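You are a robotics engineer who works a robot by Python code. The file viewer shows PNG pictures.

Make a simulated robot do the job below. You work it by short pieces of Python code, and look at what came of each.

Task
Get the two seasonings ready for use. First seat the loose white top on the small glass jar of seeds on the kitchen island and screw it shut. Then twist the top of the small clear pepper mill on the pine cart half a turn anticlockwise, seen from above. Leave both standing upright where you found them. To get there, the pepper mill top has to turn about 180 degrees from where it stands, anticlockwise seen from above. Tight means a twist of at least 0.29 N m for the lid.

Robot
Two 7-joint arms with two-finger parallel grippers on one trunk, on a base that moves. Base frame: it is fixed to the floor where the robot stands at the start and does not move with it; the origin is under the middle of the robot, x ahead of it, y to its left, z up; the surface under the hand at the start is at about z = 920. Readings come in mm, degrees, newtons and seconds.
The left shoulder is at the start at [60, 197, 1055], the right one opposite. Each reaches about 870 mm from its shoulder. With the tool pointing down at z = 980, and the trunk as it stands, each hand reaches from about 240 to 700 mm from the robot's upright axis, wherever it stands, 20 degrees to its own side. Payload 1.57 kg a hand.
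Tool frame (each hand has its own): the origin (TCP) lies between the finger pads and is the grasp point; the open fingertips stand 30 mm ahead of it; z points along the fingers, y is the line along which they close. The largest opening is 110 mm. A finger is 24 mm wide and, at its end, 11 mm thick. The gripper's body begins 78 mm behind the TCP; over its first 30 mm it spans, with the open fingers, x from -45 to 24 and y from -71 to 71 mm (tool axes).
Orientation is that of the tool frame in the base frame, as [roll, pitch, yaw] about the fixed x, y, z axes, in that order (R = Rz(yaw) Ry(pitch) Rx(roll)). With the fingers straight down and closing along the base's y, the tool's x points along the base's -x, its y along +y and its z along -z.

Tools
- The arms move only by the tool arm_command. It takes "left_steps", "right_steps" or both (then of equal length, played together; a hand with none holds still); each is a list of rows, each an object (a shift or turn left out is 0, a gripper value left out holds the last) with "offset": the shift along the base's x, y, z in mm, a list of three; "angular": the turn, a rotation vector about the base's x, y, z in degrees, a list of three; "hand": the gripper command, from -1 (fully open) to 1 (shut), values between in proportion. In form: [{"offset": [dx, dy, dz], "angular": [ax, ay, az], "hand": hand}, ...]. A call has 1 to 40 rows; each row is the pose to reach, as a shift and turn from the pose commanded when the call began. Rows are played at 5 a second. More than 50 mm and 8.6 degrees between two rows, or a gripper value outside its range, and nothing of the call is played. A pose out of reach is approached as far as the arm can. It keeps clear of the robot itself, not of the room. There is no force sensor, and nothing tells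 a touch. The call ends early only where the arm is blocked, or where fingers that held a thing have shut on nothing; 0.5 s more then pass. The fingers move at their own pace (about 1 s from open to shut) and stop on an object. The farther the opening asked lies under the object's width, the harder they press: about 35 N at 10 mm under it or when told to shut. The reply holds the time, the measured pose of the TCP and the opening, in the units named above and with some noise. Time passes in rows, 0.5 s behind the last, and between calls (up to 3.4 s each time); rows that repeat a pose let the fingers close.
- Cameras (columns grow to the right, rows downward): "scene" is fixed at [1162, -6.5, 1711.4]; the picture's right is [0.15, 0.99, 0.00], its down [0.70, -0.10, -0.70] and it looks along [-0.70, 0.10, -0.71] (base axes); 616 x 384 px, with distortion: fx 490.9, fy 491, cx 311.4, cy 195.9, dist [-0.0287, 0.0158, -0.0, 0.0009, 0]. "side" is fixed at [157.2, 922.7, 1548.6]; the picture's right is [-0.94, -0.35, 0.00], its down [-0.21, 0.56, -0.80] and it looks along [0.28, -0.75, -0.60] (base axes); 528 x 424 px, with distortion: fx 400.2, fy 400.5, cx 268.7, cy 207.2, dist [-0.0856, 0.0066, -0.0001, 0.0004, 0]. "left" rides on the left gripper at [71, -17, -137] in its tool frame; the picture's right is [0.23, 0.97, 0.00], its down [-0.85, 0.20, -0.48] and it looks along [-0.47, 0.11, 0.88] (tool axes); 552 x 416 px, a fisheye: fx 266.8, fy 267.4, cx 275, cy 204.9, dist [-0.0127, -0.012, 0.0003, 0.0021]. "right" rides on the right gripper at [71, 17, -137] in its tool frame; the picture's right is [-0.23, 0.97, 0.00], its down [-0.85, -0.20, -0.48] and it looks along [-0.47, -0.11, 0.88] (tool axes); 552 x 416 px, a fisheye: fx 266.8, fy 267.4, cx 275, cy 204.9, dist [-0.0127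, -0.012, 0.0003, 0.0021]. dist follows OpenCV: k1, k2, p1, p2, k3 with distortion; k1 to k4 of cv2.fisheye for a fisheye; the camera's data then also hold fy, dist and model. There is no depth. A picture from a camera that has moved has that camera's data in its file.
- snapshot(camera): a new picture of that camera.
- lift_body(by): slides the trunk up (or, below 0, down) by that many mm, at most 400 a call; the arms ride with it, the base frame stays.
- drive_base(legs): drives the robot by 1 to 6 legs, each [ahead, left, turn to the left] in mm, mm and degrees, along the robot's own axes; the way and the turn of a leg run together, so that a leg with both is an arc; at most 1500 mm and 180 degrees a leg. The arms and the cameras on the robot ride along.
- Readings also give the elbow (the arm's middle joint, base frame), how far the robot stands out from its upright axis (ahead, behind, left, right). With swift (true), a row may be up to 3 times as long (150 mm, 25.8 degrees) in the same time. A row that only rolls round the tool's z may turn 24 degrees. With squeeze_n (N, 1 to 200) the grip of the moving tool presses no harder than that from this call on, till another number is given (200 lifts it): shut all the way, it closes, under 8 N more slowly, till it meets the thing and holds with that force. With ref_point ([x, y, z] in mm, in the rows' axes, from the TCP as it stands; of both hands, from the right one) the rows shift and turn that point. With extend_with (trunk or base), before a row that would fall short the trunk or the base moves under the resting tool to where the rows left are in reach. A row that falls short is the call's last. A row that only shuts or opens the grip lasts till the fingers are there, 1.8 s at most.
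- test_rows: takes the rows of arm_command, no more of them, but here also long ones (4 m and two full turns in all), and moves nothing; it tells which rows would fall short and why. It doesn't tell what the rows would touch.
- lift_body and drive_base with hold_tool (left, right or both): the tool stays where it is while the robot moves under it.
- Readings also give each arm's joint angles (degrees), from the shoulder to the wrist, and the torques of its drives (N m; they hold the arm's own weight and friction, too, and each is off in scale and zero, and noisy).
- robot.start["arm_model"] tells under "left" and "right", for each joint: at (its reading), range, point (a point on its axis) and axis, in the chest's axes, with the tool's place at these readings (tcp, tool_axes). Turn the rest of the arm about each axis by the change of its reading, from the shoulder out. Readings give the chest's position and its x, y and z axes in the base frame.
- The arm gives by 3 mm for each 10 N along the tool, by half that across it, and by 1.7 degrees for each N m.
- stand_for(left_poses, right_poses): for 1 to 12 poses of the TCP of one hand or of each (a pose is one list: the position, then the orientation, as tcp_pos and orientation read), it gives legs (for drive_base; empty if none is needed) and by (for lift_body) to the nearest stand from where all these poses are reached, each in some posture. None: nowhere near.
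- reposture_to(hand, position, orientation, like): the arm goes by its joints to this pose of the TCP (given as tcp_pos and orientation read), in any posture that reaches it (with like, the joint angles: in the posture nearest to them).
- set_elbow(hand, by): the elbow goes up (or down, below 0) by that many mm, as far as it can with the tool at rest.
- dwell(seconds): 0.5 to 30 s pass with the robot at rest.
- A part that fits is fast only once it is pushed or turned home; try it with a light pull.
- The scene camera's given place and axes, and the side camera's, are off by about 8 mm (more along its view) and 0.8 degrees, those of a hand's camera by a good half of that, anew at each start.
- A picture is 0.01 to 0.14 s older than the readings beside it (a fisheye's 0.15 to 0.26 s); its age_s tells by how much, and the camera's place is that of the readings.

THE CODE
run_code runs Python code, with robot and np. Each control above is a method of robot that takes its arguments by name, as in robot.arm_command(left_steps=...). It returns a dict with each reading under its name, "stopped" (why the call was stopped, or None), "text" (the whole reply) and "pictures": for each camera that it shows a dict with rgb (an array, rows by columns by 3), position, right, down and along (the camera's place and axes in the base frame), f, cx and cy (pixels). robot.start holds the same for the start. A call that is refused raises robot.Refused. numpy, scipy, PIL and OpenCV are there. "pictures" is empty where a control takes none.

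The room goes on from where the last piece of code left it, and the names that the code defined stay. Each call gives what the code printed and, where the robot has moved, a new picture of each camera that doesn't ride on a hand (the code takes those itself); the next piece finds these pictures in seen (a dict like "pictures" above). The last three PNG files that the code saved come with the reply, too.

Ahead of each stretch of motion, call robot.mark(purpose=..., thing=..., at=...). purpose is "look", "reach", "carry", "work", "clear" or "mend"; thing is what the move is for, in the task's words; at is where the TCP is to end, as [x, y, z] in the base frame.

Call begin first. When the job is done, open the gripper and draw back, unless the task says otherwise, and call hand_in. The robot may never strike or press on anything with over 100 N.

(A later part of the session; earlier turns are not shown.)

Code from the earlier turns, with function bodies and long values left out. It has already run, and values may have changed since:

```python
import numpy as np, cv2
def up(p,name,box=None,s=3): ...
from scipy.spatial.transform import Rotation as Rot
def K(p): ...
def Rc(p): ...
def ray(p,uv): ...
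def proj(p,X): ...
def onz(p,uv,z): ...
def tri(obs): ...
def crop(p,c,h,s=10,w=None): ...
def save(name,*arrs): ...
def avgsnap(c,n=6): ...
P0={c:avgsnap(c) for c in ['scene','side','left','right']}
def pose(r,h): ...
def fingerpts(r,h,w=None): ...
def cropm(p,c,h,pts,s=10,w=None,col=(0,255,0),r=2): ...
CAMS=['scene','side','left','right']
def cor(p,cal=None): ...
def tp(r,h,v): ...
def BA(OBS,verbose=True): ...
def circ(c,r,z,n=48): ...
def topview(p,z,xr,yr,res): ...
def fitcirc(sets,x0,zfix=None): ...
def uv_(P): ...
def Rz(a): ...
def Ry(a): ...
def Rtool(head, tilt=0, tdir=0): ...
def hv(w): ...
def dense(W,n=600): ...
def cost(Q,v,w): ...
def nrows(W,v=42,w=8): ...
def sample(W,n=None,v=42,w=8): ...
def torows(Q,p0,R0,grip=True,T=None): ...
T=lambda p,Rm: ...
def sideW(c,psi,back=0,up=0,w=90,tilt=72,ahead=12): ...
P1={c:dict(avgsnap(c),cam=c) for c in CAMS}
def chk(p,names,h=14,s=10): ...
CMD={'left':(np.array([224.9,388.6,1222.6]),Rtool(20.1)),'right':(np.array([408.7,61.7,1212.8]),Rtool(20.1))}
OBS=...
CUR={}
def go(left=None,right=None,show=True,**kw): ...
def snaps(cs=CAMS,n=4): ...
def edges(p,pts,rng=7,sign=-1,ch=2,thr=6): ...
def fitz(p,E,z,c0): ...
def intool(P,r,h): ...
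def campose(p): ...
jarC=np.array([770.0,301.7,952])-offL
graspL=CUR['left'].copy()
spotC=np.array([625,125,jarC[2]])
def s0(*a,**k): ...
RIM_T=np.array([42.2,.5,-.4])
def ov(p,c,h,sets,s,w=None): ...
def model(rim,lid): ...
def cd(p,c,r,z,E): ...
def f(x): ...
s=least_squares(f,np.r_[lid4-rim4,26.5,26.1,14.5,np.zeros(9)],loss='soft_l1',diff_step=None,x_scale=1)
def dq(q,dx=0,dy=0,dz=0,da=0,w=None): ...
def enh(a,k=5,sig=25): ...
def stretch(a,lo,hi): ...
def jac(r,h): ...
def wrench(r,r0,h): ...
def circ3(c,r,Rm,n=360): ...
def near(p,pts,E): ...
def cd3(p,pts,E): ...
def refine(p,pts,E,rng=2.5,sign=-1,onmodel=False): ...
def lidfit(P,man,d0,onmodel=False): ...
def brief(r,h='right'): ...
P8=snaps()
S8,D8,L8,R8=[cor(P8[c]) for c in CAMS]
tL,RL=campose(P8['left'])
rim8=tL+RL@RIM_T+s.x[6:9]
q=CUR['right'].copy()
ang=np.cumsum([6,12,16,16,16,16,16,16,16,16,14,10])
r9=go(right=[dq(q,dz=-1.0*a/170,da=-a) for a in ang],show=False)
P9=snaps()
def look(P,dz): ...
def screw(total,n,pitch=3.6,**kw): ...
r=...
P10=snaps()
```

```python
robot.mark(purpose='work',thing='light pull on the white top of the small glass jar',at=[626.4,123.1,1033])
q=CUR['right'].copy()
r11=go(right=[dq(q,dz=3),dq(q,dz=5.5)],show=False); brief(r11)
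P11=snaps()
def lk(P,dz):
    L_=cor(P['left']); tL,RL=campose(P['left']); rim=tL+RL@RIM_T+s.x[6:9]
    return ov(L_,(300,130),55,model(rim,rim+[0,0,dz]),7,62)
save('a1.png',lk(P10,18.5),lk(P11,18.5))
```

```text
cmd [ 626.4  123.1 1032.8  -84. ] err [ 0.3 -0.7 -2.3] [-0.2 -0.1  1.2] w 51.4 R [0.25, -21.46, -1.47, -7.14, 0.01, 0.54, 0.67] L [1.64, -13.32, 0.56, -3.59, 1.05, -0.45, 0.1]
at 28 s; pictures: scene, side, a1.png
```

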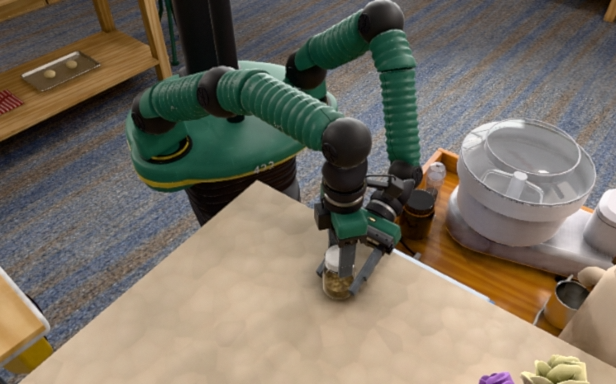

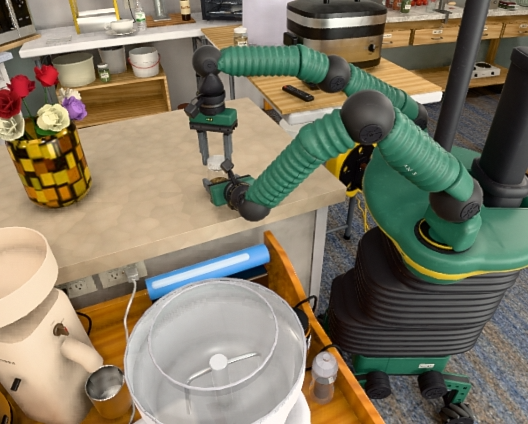

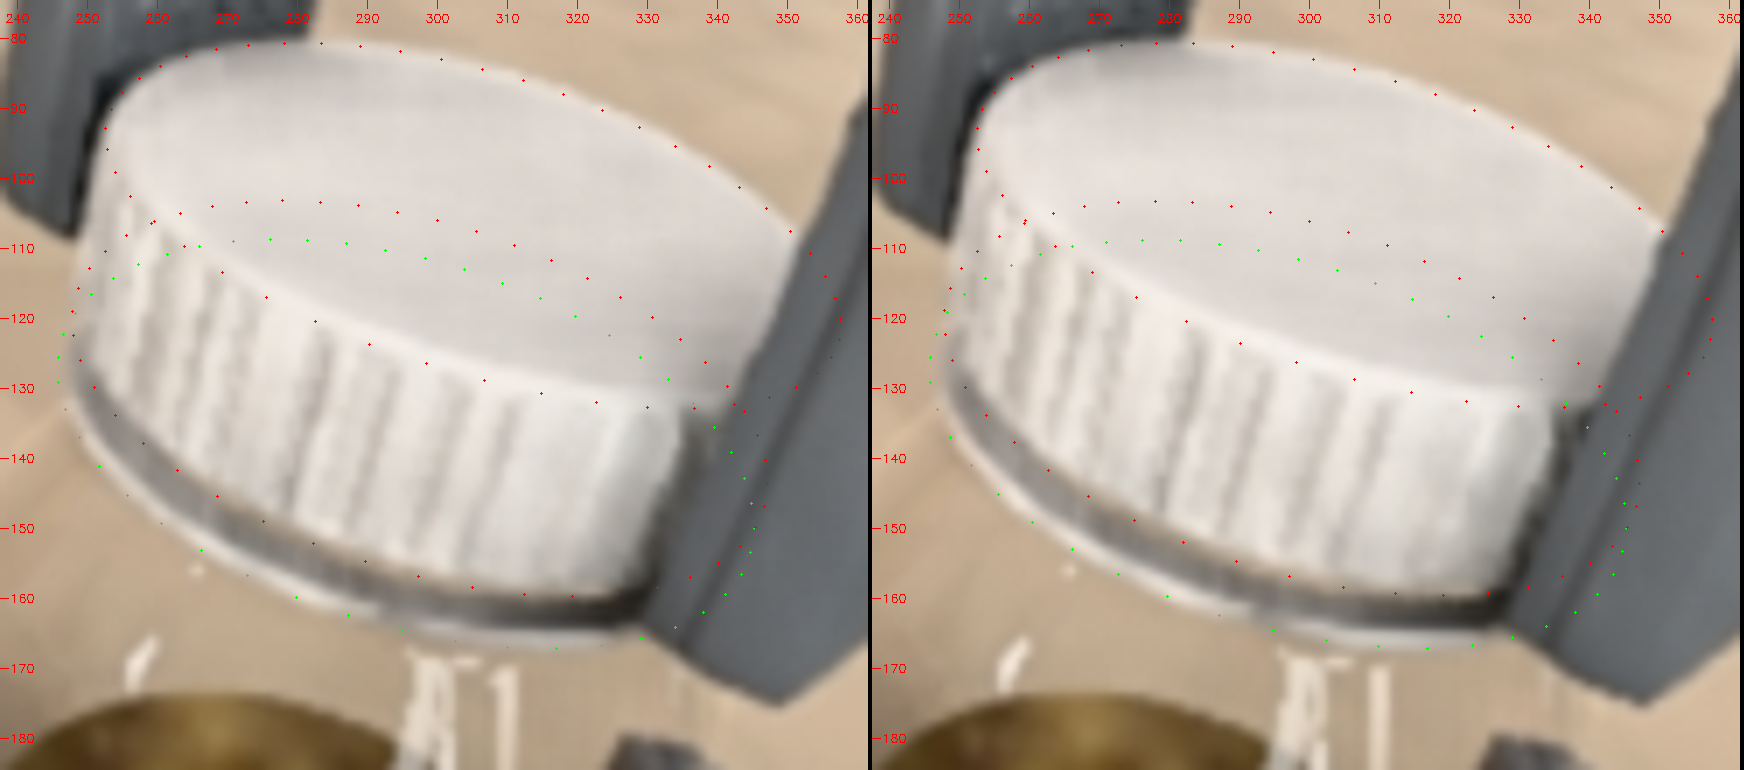

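```python
H=np.array([430,270,990.])
def sideR(c,back=0,up=0,w=80,ahead=8):
    a=sideW(c,96,back,up,w,82,ahead); a[3]=-84; return a
q=CUR['right'].copy(); q[5]=96
qo=dq(q,w=76)
WR=[qo,dq(qo,dz=35),[590,112,1085,-84,18,96,78],[500,140,1050,-84,55,96,80],sideR(H,75)]
QR=np.r_[[qo],sample(WR)]
WL=[CUR['left'],s0(jarC+.94*(spotC-jarC),-40.5,0,12),s0(jarC+.5*(spotC-jarC),-28,0,20),s0(jarC+.06*(spotC-jarC),-16.5,0,12),dq(graspL,.7,.7,0)]
QLc=sample(WL,len(QR)-4); QL=np.r_[[CUR['left']]*4,QLc]
for a,b in zip(QL,QR): print(a[:4],b)
t=robot.test_rows(left_steps=torows(QL,*CMD['left']),right_steps=torows(QR,*CMD['right']))['text']; print(t)
t2=robot.test_rows(left_steps=torows(np.r_[QL,QL[-1:]],*CMD['left']),right_steps=torows(np.r_[QR,[sideR(H)]],*CMD['right']))['text']; print(t2)
if 'every row' in t:
    robot.mark(purpose='clear',thing='white top of the small glass jar',at=QR[3][:3].tolist())
    r=go(right=QR[:4],show=False); brief(r)
    assert r['right_gripper_width']>70 and not r['stopped']
    robot.mark(purpose='carry',thing='small glass jar of seeds, back to where it stood',at=QL[-1][:3].tolist())
    r12=go(QL[4:],QR[4:])
    P12=snaps()
    save('a1.png',crop(P0['scene'],(458,330),35),crop(P12['scene'],(458,330),35))
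    up(P12['left'],'l.png',s=2)
```

```text
[616.5 132.6 952.3 138. ] [ 626.4  123.1 1032.8  -84.     0.    96.    76. ]
[616.5 132.6 952.3 138. ] [ 626.4  123.1 1048.1  -84.     0.    96.    76. ]
[616.5 132.6 952.3 138. ] [ 622.9  121.5 1074.9  -84.     1.8   96.    76.2]
[616.5 132.6 952.3 138. ] [ 608.4  115.9 1082.2  -84.     9.1   96.    77.1]
[620.8 137.9 959.9 138.7] [ 593.5  112.2 1084.9  -84.    16.4   96.    77.9]
[632.6 152.6 966.5 141. ] [ 577.1  113.  1083.8  -84.    23.7   96.    78.4]
[648.6 172.3 969.7 144.2] [ 559.6  116.7 1079.1  -84.    31.    96.    79. ]
[664.6 192.1 971.4 147.5] [ 541.3  122.6 1071.8  -84.    38.3   96.    79.5]
[680.7 212.  972.2 150.8] [ 523.   129.8 1062.7  -84.    45.5   96.    79.8]
[696.9 231.8 972.1 153.9] [ 505.1  137.6 1052.9  -84.    52.8   96.    80. ]
[713.  251.6 971.1 157. ] [ 488.1  146.4 1042.   -84.    60.1   96.    80. ]
[729.2 271.3 969.  159.9] [ 471.3  158.1 1027.5  -84.    67.4   96.    80. ]
[745.3 290.9 965.5 162.8] [ 454.9  172.1 1010.2  -84.    74.7   96.    80. ]
[755.2 302.9 957.9 164.5] [443.5 182.8 997.  -84.   79.8  96.   80. ]
[758.6 306.9 952.3 165. ] [438.7 187.5 991.1 -84.   82.   96.   80. ]
every row is in reach
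every row is in reach
cmd [ 608.4  115.9 1082.2  -84. ] err [-2.9 -0.7  0.5] [-0.2  0.1  0.1] w 75.5 R [-0.71, -16.62, -0.34, -6.62, 0.35, -0.13, 0.08] L [-0.21, -13.18, 2.29, -3.16, 0.27, 0.26, -0.14]
t: 32.2
left_tcp_pos: [758.3, 305.8, 954.8]
left_orientation: [179.6, -72.1, -14.7]
left_gripper_width: 61.0
left_joint angles: [14.7, 58.0, 16.9, 71.4, 100.2, 32.3, 47.8]
left_joint torques: [0.65, -17.04, 2.29, -5.15, 0.38, 0.47, -0.04]
left_elbow: [276.3, 286.6, 1191.5]
right_tcp_pos: [437.3, 183.5, 991.9]
right_orientation: [179.9, -82.1, 95.9]
right_gripper_width: 78.7
right_joint angles: [-2.0, 31.8, 11.2, 127.7, 110.1, 68.5, 17.5]
right_joint torques: [-1.1, -12.47, 1.73, -4.06, 0.46, 1.2, 0.08]
right_elbow: [350.7, -158.1, 1299.9]
left joints allow a turn about the tool's z of: [230.0, -120.0]
right joints allow a turn about the tool's z of: [160.0, -190.0]
trunk travel left (down, up): [-550.0, 440.0]
robot x, y, heading: [52.0, -72.6, 19.8]
stands out: [844.0, 321.0, 318.0, 295.0]
chest position: [52.5, -69.1, 1054.5]
chest axes: [[0.9393, 0.3431, -0.0024], [-0.3431, 0.9393, -0.0003], [0.0022, 0.0011, 1.0]]
left err [-0.3 -1.1  2.5] [-0.1 -0.1 -0.1]
right err [-1.4 -4.   0.8] [ 0.1 -0.  -0.2]
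at 32 s; pictures: scene, side, a1.png, l.png
```

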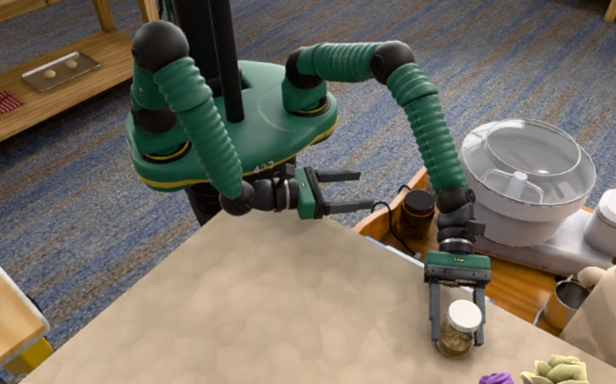

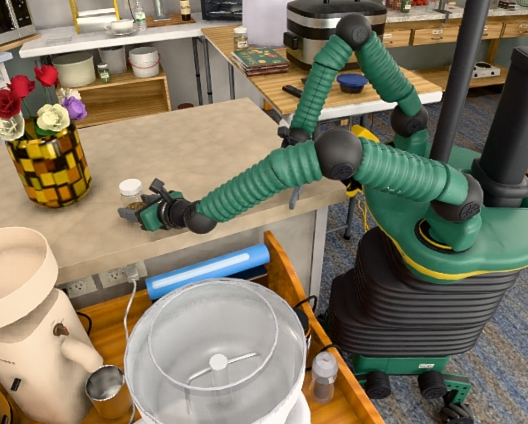

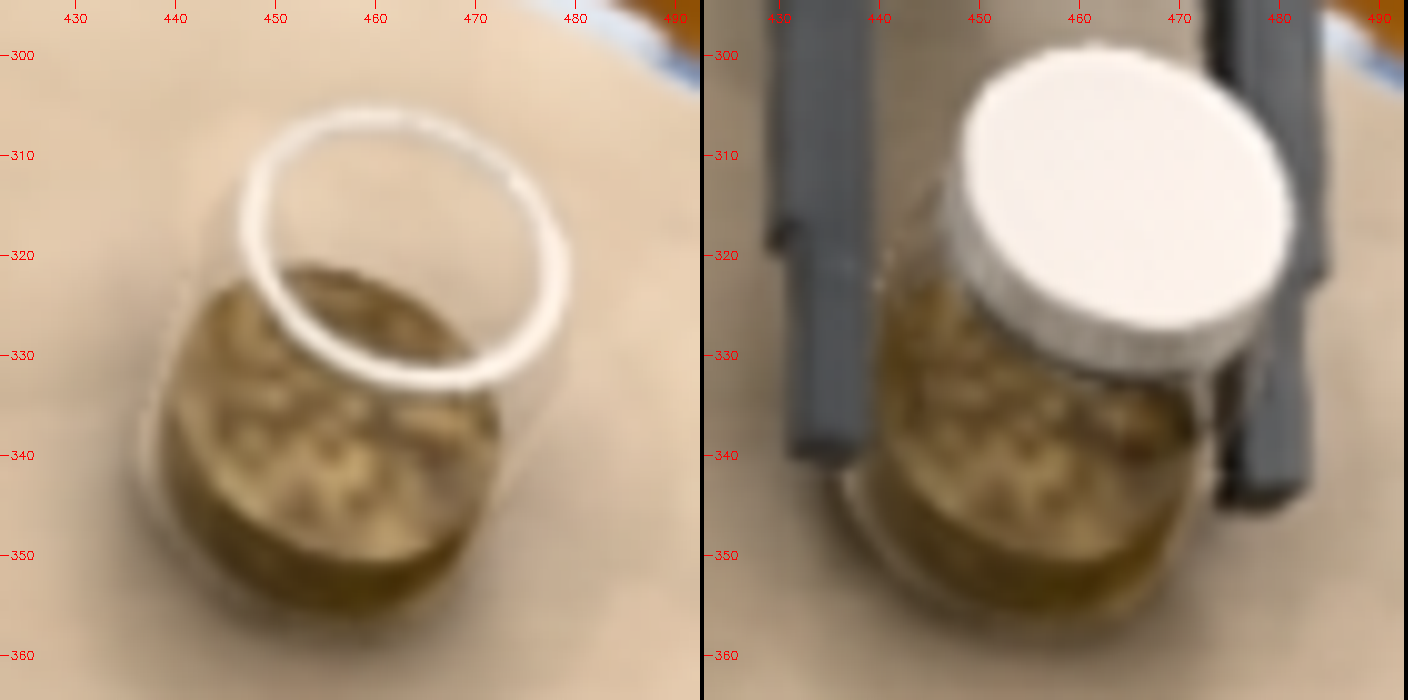

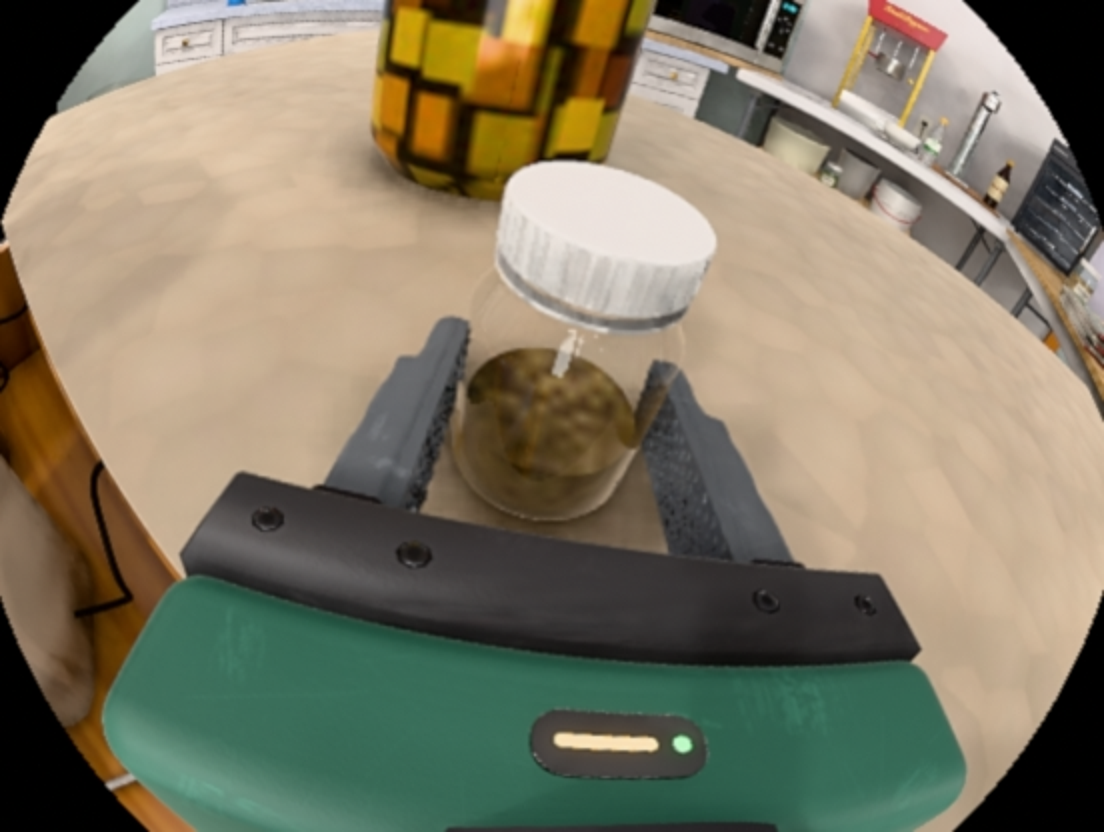

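```python
CAL,X=BA(OBS,verbose=False); kn=X['knob']; print(kn)
def hull(w):
    P=[[x,sy*(w/2+o),z] for x in(-12,12) for sy in(-1,1) for o,z in((11,30),(11,0),(16,-5),(16,-40),(17,-78))]
    P+=[[x,y,z] for x in(-26,26) for y in(-62,0,62) for z in(-78,-105,-130)]+[[-46,y,z] for y in(-18,18) for z in(-78,-100,-125)]
    P+=[[rr*np.cos(a),rr*np.sin(a),z] for a in np.linspace(0,6.28,12) for rr,z in((38,-140),(40,-170),(40,-200),(48,-243))]
    P+=[[x,y,z] for x in(60,100) for y in(-35,35) for z in(-130,-170)]
    return np.array(P)
def bowlclear(q):
    P=hull(max(q[6],50))@Rtool(*q[3:6]).T+q[:3]; rr=np.hypot(P[:,0]-384,P[:,1]-602)
    d1=np.hypot(np.maximum(rr-149,0),np.maximum(P[:,2]-990,0)); d2=np.hypot(np.maximum(rr-105,0),np.maximum(P[:,2]-1022,0)); return round(min(d1.min(),d2.min()))
q=CUR['left'].copy(); qo=dq(q,w=88)
millC=np.array([kn[0],kn[1]+.5])
WL=[qo,sideW(jarC,-15,70,14,88),[490,340,1060,112,34,-15,84],[320,378,1040,66,7,-15,80],[232,450,985,43,0,-15,78],[*millC,920,40,0,-15,76]]
QL=np.r_[[qo],sample(WL)]
for a in QL: print(a,bowlclear(a))
t=robot.test_rows(left_steps=torows(np.r_[QL,[[*millC,820,40,0,-15,76]]],*CMD['left']))['text']; print(t)
if 'every row' in t and min(bowlclear(a) for a in QL)>=12:
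    robot.mark(purpose='clear',thing='small glass jar of seeds',at=QL[3][:3].tolist())
    r=go(left=QL[:4],show=False); brief(r,'left'); assert r['left_gripper_width']>80 and not r['stopped']
    robot.mark(purpose='reach',thing='top of the small clear pepper mill',at=[*millC,822])
    r13=go(left=QL[4:])
    P13=snaps(); up(P13['left'],'l.png',s=2);up(P13['right'],'r.png',s=2)
```

```text
[223.5 467.8 841. ]
[758.6 306.9 952.3 165.   72.  -15.   88. ] 100
[743.4 311.3 954.9 165.   72.  -15.   88. ] 88
[713.2 319.8 960.7 165.   72.  -15.   88. ] 66
[675.3 326.1 971.1 164.6  71.7 -15.   88. ] 50
[639.3 329.5 987.6 160.3  68.5 -15.   87.7] 64
[ 612.9  331.3 1003.2  154.2   63.9  -15.    87.2] 89
[ 592.8  332.5 1016.2  148.1   59.4  -15.    86.8] 96
[ 575.3  333.5 1027.6  141.9   54.9  -15.    86.3] 106
[ 558.8  334.4 1037.6  135.8   50.5  -15.    85.8] 114
[ 542.5  335.4 1046.3  129.6   46.   -15.    85.4] 121
[ 525.7  336.5 1053.4  123.4   41.7  -15.    84.9] 125
[ 507.3  338.1 1058.4  117.1   37.4  -15.    84.4] 129
[ 485.3  340.6 1060.   110.7   33.2  -15.    83.9] 132
[ 461.7  343.6 1059.4  104.4   29.   -15.    83.4] 121
[ 438.3  347.2 1057.9   98.    24.8  -15.    82.8] 108
[ 414.9  351.5 1055.7   91.6   20.7  -15.    82.3] 97
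[ 391.1  356.6 1052.7   85.2   16.7  -15.    81.7] 87
[ 366.8  362.9 1049.    78.6   12.9  -15.    81.1] 80
[ 341.7  370.4 1044.4   71.8    9.5  -15.    80.5] 74
[ 315.4  379.9 1038.9   64.8    6.5  -15.    79.9] 70
[ 287.6  397.  1029.5   57.6    4.   -15.    79.4] 64
[ 259.6  420.  1014.9   50.5    1.7  -15.    78.9] 60
[236.2 444.  993.5  44.3   0.1 -15.   78.3] 59
[226.3 460.1 958.9  41.    0.  -15.   77.2] 50
[223.7 466.4 931.8  40.1   0.  -15.   76.4] 25
[223.5 468.3 920.   40.    0.  -15.   76. ] 17
every row is in reach
cmd [675.3 326.1 971.1 164.6] err [-1.4 -1.1 -0. ] [-0.1  0.1 -0.2] w 87.8 R [-0.72, -11.86, 1.81, -3.8, 0.54, 1.3, 0.06] L [0.71, -16.81, 2.51, -5.2, 0.61, 1.08, -0.12]
t: 39.8
left_tcp_pos: [225.3, 467.1, 923.8]
left_orientation: [-180.0, -0.2, -139.9]
left_gripper_width: 75.8
left_joint angles: [31.8, 16.4, -10.4, 114.6, 3.8, 49.4, -24.4]
left_joint torques: [-0.15, -10.14, -0.29, -5.2, -0.06, 0.09, -0.02]
left_elbow: [109.1, 232.6, 1342.1]
right_tcp_pos: [436.6, 183.8, 991.3]
right_orientation: [-179.1, -81.8, 95.0]
right_gripper_width: 78.7
right_joint angles: [-2.0, 31.7, 11.2, 127.4, 109.9, 68.2, 18.0]
right_joint torques: [-0.66, -11.98, 1.84, -3.74, 0.55, 1.23, 0.02]
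right_elbow: [355.1, -155.2, 1300.2]
left joints allow a turn about the tool's z of: [160.0, -250.0]
trunk travel left (down, up): [-550.0, 440.0]
robot x, y, heading: [52.0, -72.6, 19.8]
stands out: [507.0, 322.0, 507.0, 295.0]
chest position: [51.5, -68.5, 1054.1]
chest axes: [[0.9393, 0.3432, -0.0018], [-0.3432, 0.9393, -0.0012], [0.0013, 0.0018, 1.0]]
left err [ 1.8 -1.2  3.8] [-0.1  0.2  0.1]
right err [-2.1 -3.7  0.2] [-0.2  0.1 -0.1]
at 40 s; pictures: scene, side, l.png, r.png
```

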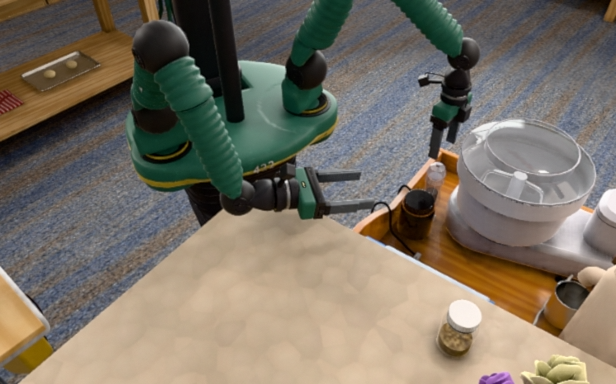

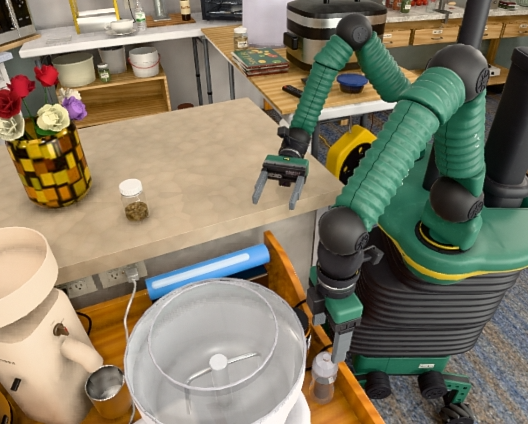

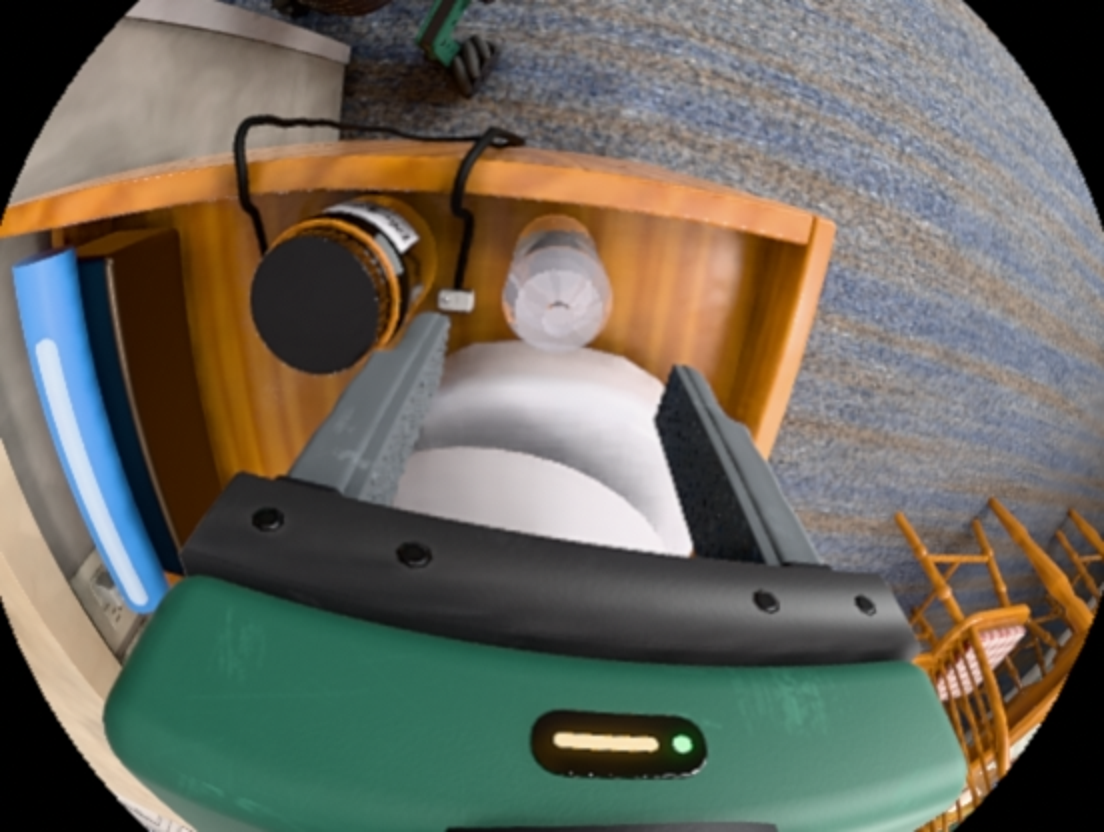

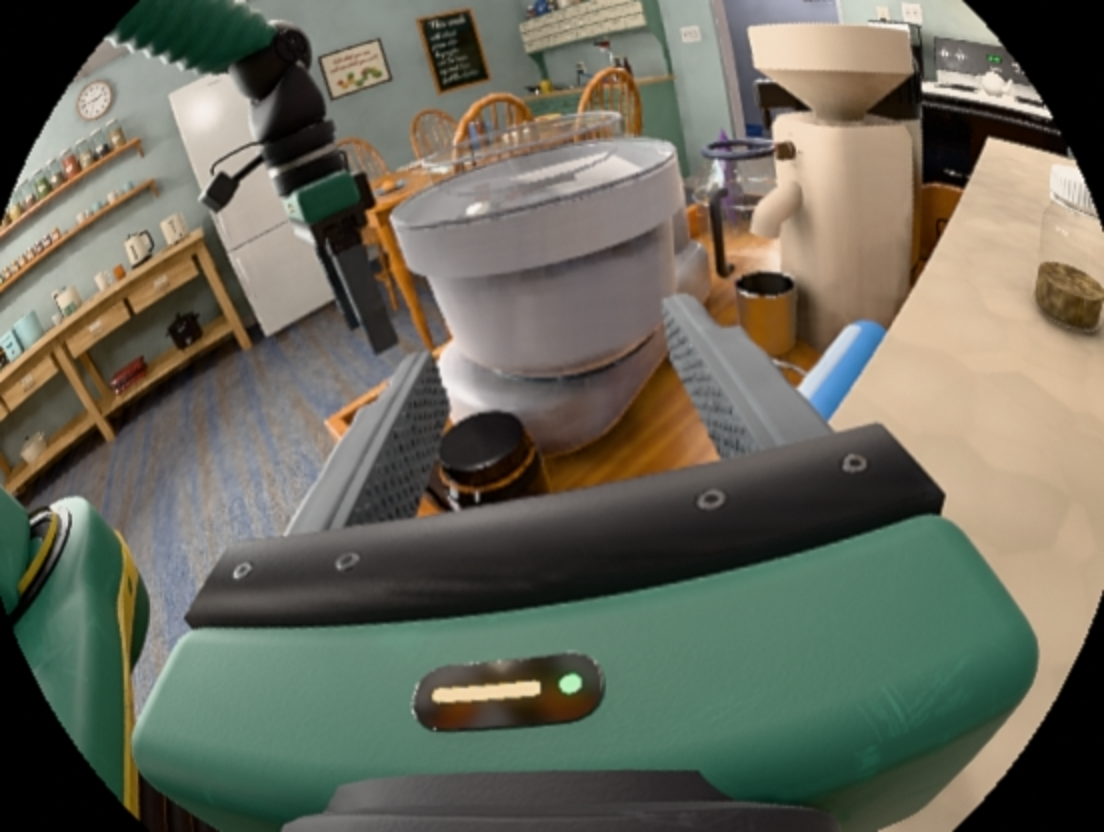

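```python
S13,D13,L13,R13=[cor(P13[c]) for c in CAMS]
tL,RL=campose(P13['left']); print(tL)
def mm(c): return [(np.r_[circ(c,27,700,24),circ(c,26.5,800,32)],(0,255,0)),(np.r_[circ(c,19.5,830,24),circ(c,7,841,10)],(255,0,0)),(circ(c,22,775,24),(0,0,255))]
save('a1.png',ov(L13,(279,142),42,mm(kn),11,36),crop(L13,(279,142),42,11,36))
Dc=cor(P0['side'])
save('a2.png',ov(Dc,(322,378),30,mm(kn),14,20),ov(cor(P1['right']),(450,68),20,mm(kn),14,26),ov(cor(P0['scene']),(434,182),26,mm(kn),14,16))
save('a3.png',ov(R13,(175,110),70,[(circ([384,602],147.3,979,96),(0,255,0)),(hull(76)@RL.T+tL,(255,0,0))],7,80))
```

```text
[222.7 467.5 922.9]
at 40 s; pictures: a1.png, a2.png, a3.png
```

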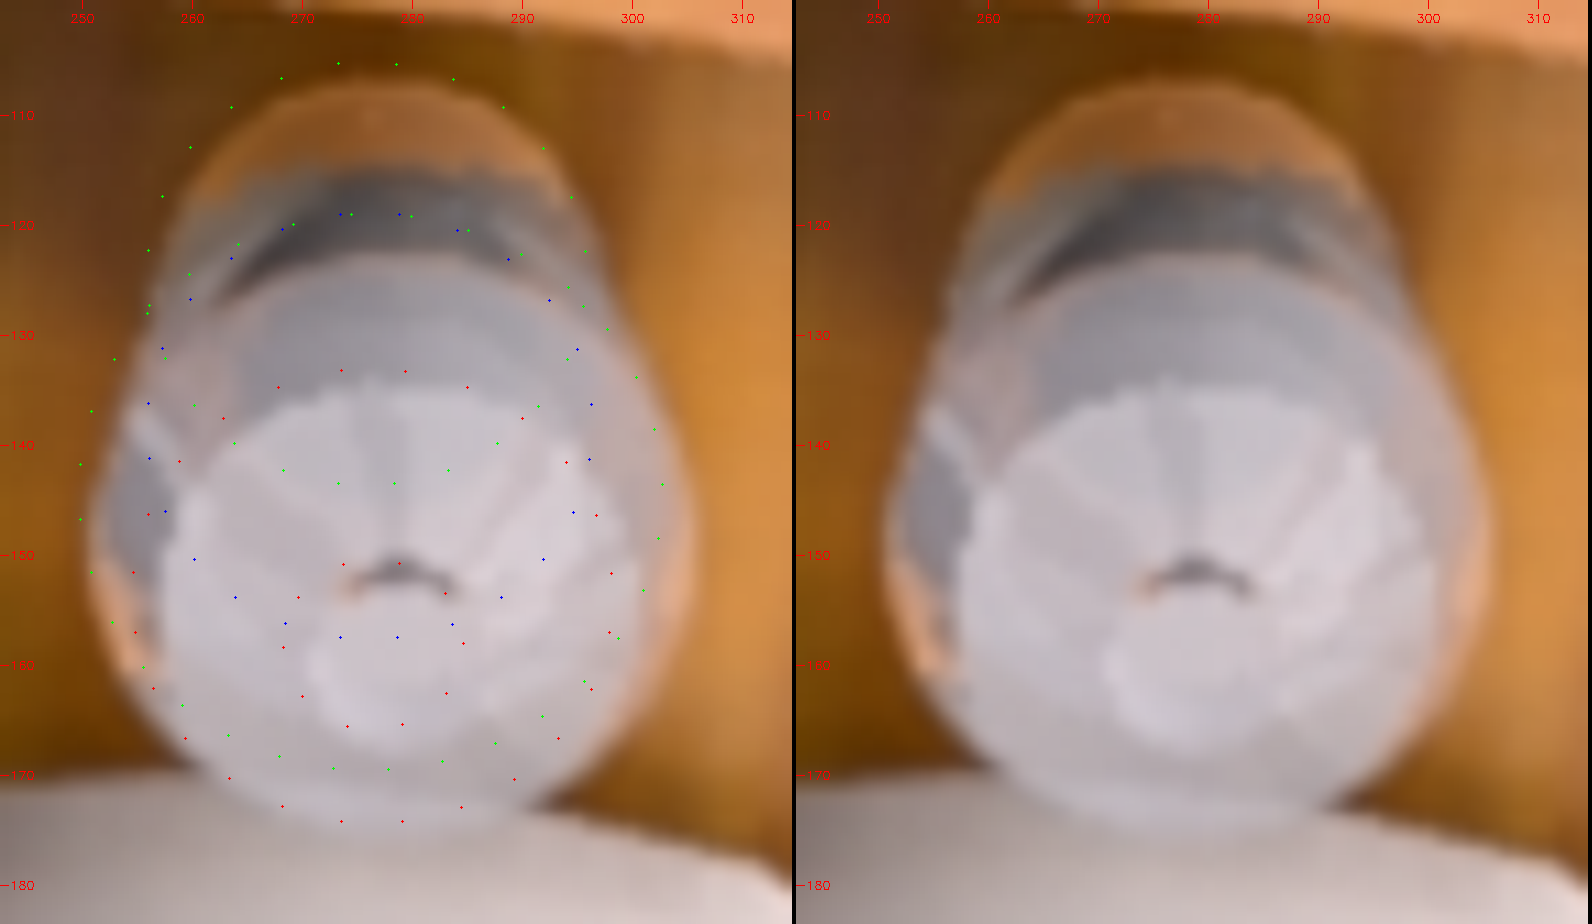

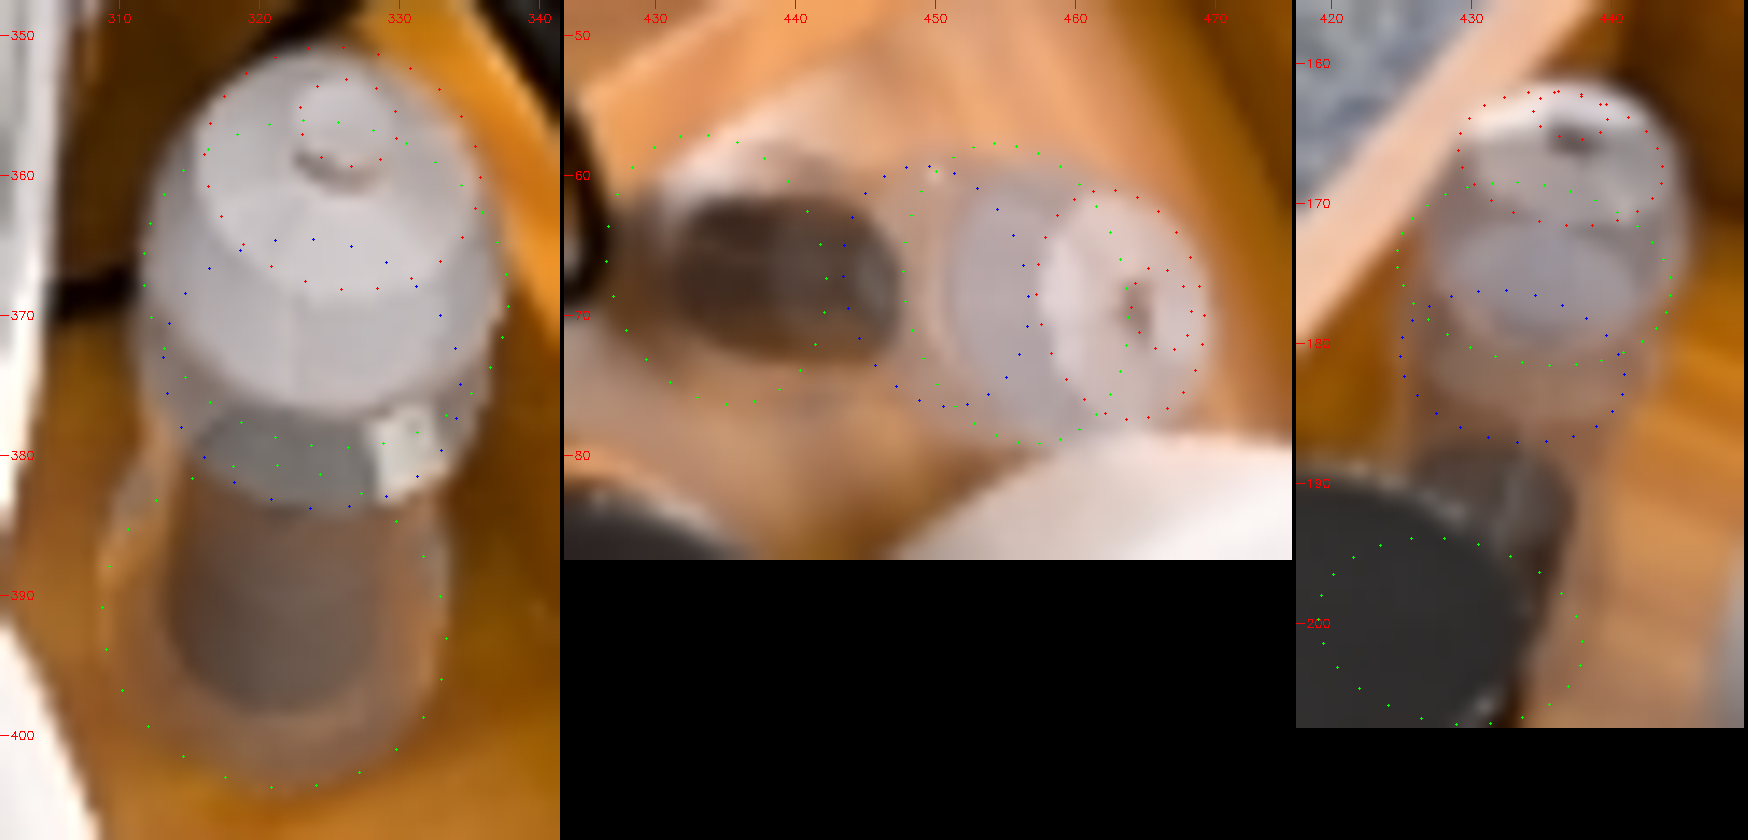

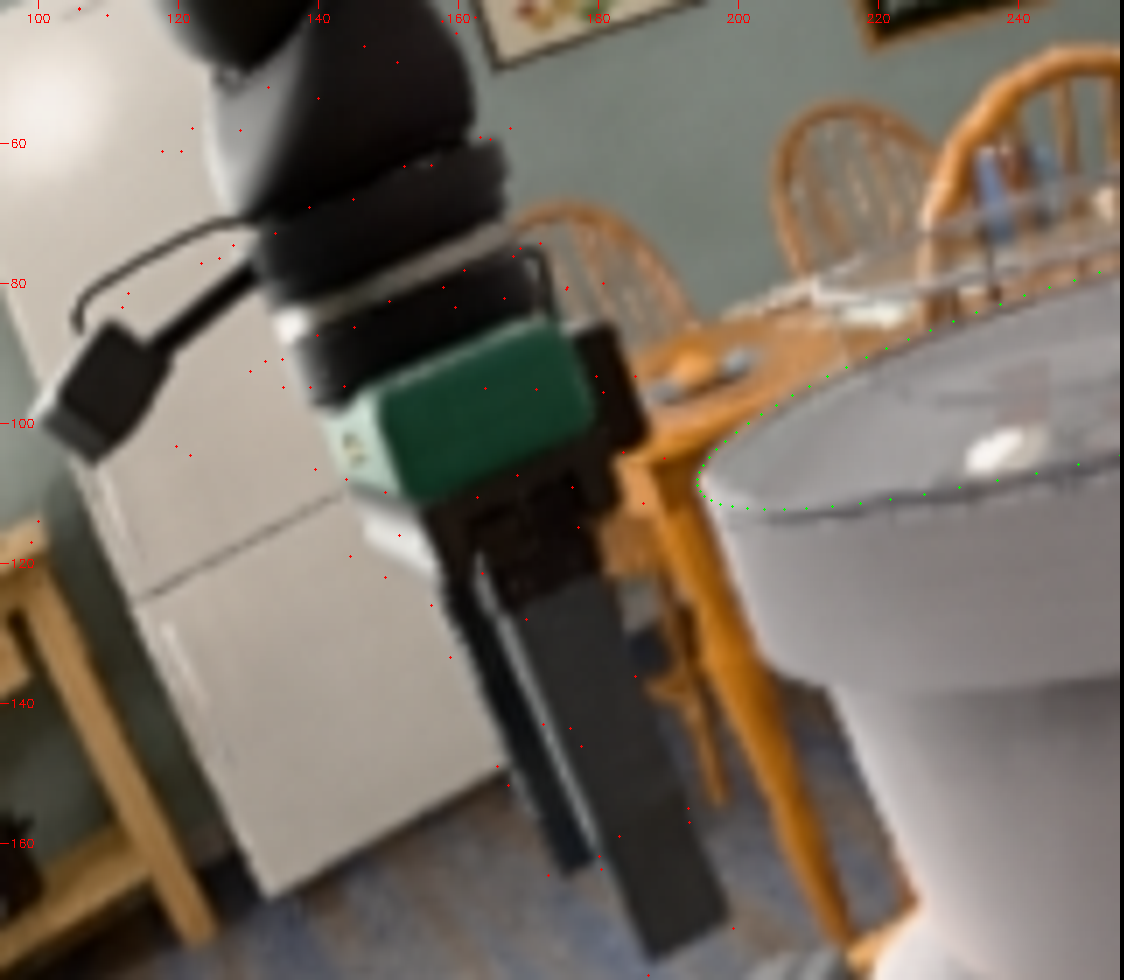

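```python
c1=onz(L13,(278.8,160.8),841); c2=fitz(L13,[(250.5,148),(252,157),(256.5,166),(264,172),(278,176),(293,171.5),(301.5,162),(306,148),(304.5,140),(252,141)],808,kn); print(c1,c2)
offL=tL-CMD['left'][0]; mc=(c1[:2]+np.array(c2[0][:2]))/2; print(mc,offL)
tgt=np.r_[mc,819]-offL; print(tgt); assert np.linalg.norm(tgt[:2]-millC)<5
robot.mark(purpose='reach',thing='top of the small clear pepper mill',at=tgt.tolist())
QL=sample([CUR['left'],[*tgt,40,0,-15,72]],6); print([bowlclear(a) for a in QL])
r14=go(left=np.r_[QL,[QL[-1],dq(QL[-1],w=0)]],squeeze_n=30)
millGrasp=CUR['left'].copy()
P14=snaps(); up(P14['left'],'l.png',s=2)
save('a1.png',crop(P14['side'],(325,360),55,8,45),crop(P14['scene'],(438,165),55,8,45),crop(P14['right'],(195,150),55,8,40))
```

```text
[223.3 471.  841. ] ([223.64, 471.49, 27.11], 0.16, 10)
[223.5 471.3] [-0.7 -0.9  2.9]
[224.2 472.2 816.1]
[14, 14, 13, 12, 12, 12]
t: 42.5
left_tcp_pos: [224.0, 470.9, 818.3]
left_orientation: [-179.9, -0.3, -139.9]
left_gripper_width: 51.4
left_joint angles: [34.1, 30.2, -8.1, 117.6, 7.7, 32.8, -27.7]
left_joint torques: [-0.11, -12.85, -0.28, -3.83, -0.02, 0.03, -0.05]
left_elbow: [142.4, 290.7, 1305.7]
right_tcp_pos: [436.6, 183.9, 991.3]
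right_orientation: [-179.0, -81.8, 95.0]
right_gripper_width: 78.7
right_joint angles: [-2.0, 31.7, 11.2, 127.5, 109.9, 68.2, 18.0]
right_joint torques: [-0.55, -12.02, 1.75, -3.9, 0.57, 1.28, 0.06]
right_elbow: [355.1, -155.2, 1300.2]
left joints allow a turn about the tool's z of: [200.0, -250.0]
trunk travel left (down, up): [-550.0, 440.0]
robot x, y, heading: [52.0, -72.6, 19.8]
stands out: [507.0, 322.0, 510.0, 295.0]
chest position: [51.6, -68.3, 1054.1]
chest axes: [[0.9392, 0.3432, -0.0021], [-0.3432, 0.9392, -0.0014], [0.0015, 0.002, 1.0]]
left err [-0.2 -1.3  2.2] [-0.3  0.2  0.1]
right err [-2.1 -3.6  0.2] [-0.2  0.1 -0. ]
at 43 s; pictures: scene, side, l.png
```

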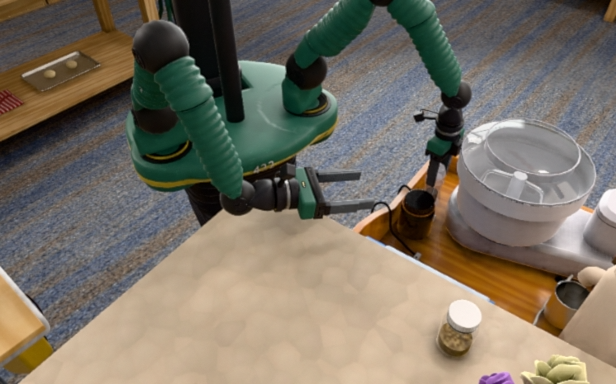

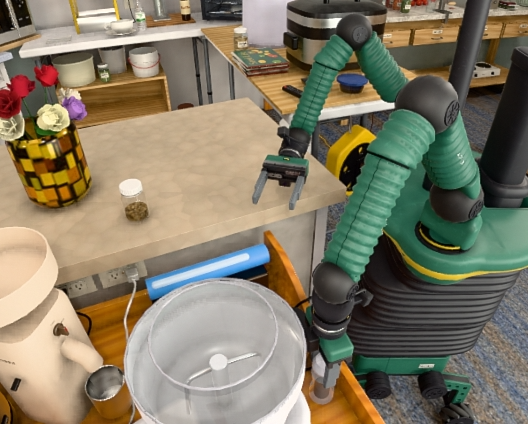

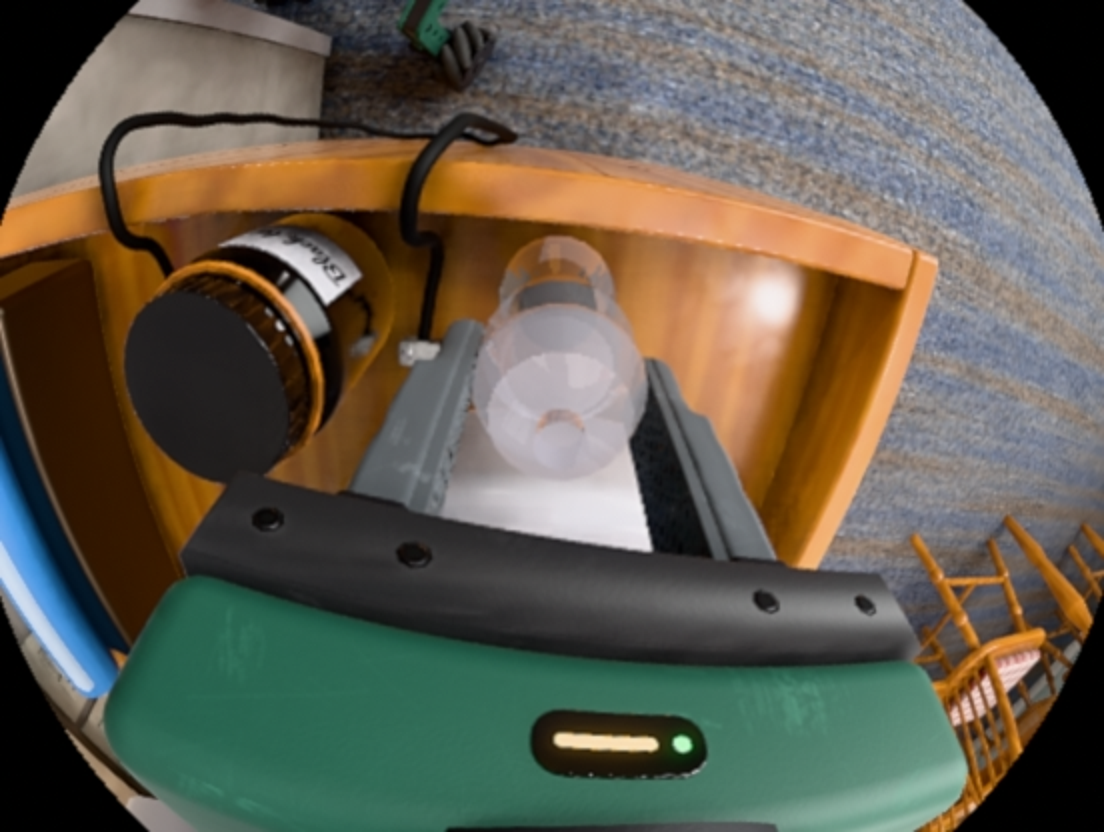

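```python
g=millGrasp
offR=np.array([-2.1,-3.6,.2]); offL=np.array([-.3,-1.2,2.7])
HL=np.r_[H[:2]+offR[:2]-offL[:2],1068]
def millpath(head): return [g,dq(g,-1.5,-1.5,60),dq(g,-3,-4,145),[245,425,1030,32,0,-15,0],[335,340,1064,(40+head)/2,0,-15,0],[*HL,head,0,-15,0]]
QL=sample(millpath(-35),v=36)
for a in QL: print(a,bowlclear(a))
t=robot.test_rows(left_steps=torows(np.r_[QL,[dq(QL[-1],da=a) for a in (60,120,185)]],*CMD['left']))['text']; print(t)
if 'every row' in t and min(bowlclear(a) for a in QL)>=11:
    robot.mark(purpose='carry',thing='small clear pepper mill, to where the right hand can hold its body',at=HL.tolist())
    r15=go(left=QL)
    P15=snaps(); up(P15['left'],'l.png',s=2);up(P15['right'],'r.png',s=2)
```

```text
[223.8 471.8 830.3  40.    0.  -15.    0. ] 12
[223.1 471.1 858.6  40.    0.  -15.    0. ] 13
[222.3 470.2 894.1  40.    0.  -15.    0. ] 14
[221.5 469.5 929.6  40.    0.  -15.    0. ] 23
[221.3 467.7 965.   40.    0.  -15.    0. ] 53
[227.7 454.3 996.9  37.8   0.  -15.    0. ] 54
[ 239.5  433.5 1022.9   33.8    0.   -15.     0. ] 54
[ 258.1  408.9 1040.    27.7    0.   -15.     0. ] 59
[ 281.9  385.3 1051.5   20.2    0.   -15.     0. ] 66
[ 306.4  364.  1059.2   12.3    0.   -15.     0. ] 75
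[ 329.7  344.5 1063.5    4.4    0.   -15.     0. ] 88
[ 351.2  326.4 1065.1   -3.5    0.   -15.     0. ] 103
[ 371.9  309.3 1066.3  -11.4    0.   -15.     0. ] 116
[ 391.7  293.7 1067.2  -19.2    0.   -15.     0. ] 130
[ 410.5  279.7 1067.8  -27.1    0.   -15.     0. ] 146
[ 423.   271.  1068.   -32.6    0.   -15.     0. ] 157
[ 428.2  267.6 1068.   -35.     0.   -15.     0. ] 161
every row is in reach
t: 47.0
left_tcp_pos: [428.4, 265.5, 1070.9]
left_orientation: [-180.0, -0.1, 145.0]
left_gripper_width: 51.4
left_joint angles: [7.8, 12.0, 11.2, 91.4, -2.5, 76.9, -51.3]
left_joint torques: [0.38, -11.4, 0.56, -6.56, 0.09, 0.03, -0.1]
left_elbow: [129.1, 173.0, 1352.6]
right_tcp_pos: [436.9, 183.4, 991.3]
right_orientation: [-179.1, -81.9, 94.9]
right_gripper_width: 78.7
right_joint angles: [-2.0, 31.7, 11.2, 127.5, 110.0, 68.2, 18.0]
right_joint torques: [-0.77, -11.84, 1.92, -3.83, 0.53, 1.27, 0.08]
right_elbow: [355.1, -155.2, 1300.2]
left joints allow a turn about the tool's z of: [120.0, -230.0]
trunk travel left (down, up): [-550.0, 440.0]
robot x, y, heading: [52.0, -72.6, 19.8]
stands out: [530.0, 321.0, 298.0, 295.0]
chest position: [52.2, -69.1, 1054.1]
chest axes: [[0.9393, 0.3432, -0.0023], [-0.3432, 0.9393, -0.0005], [0.002, 0.0012, 1.0]]
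left err [ 0.2 -2.1  2.9] [0.1 0.1 0. ]
right err [-1.8 -4.1  0.2] [-0.1  0.1 -0.2]
at 47 s; pictures: scene, side, l.png, r.png
```

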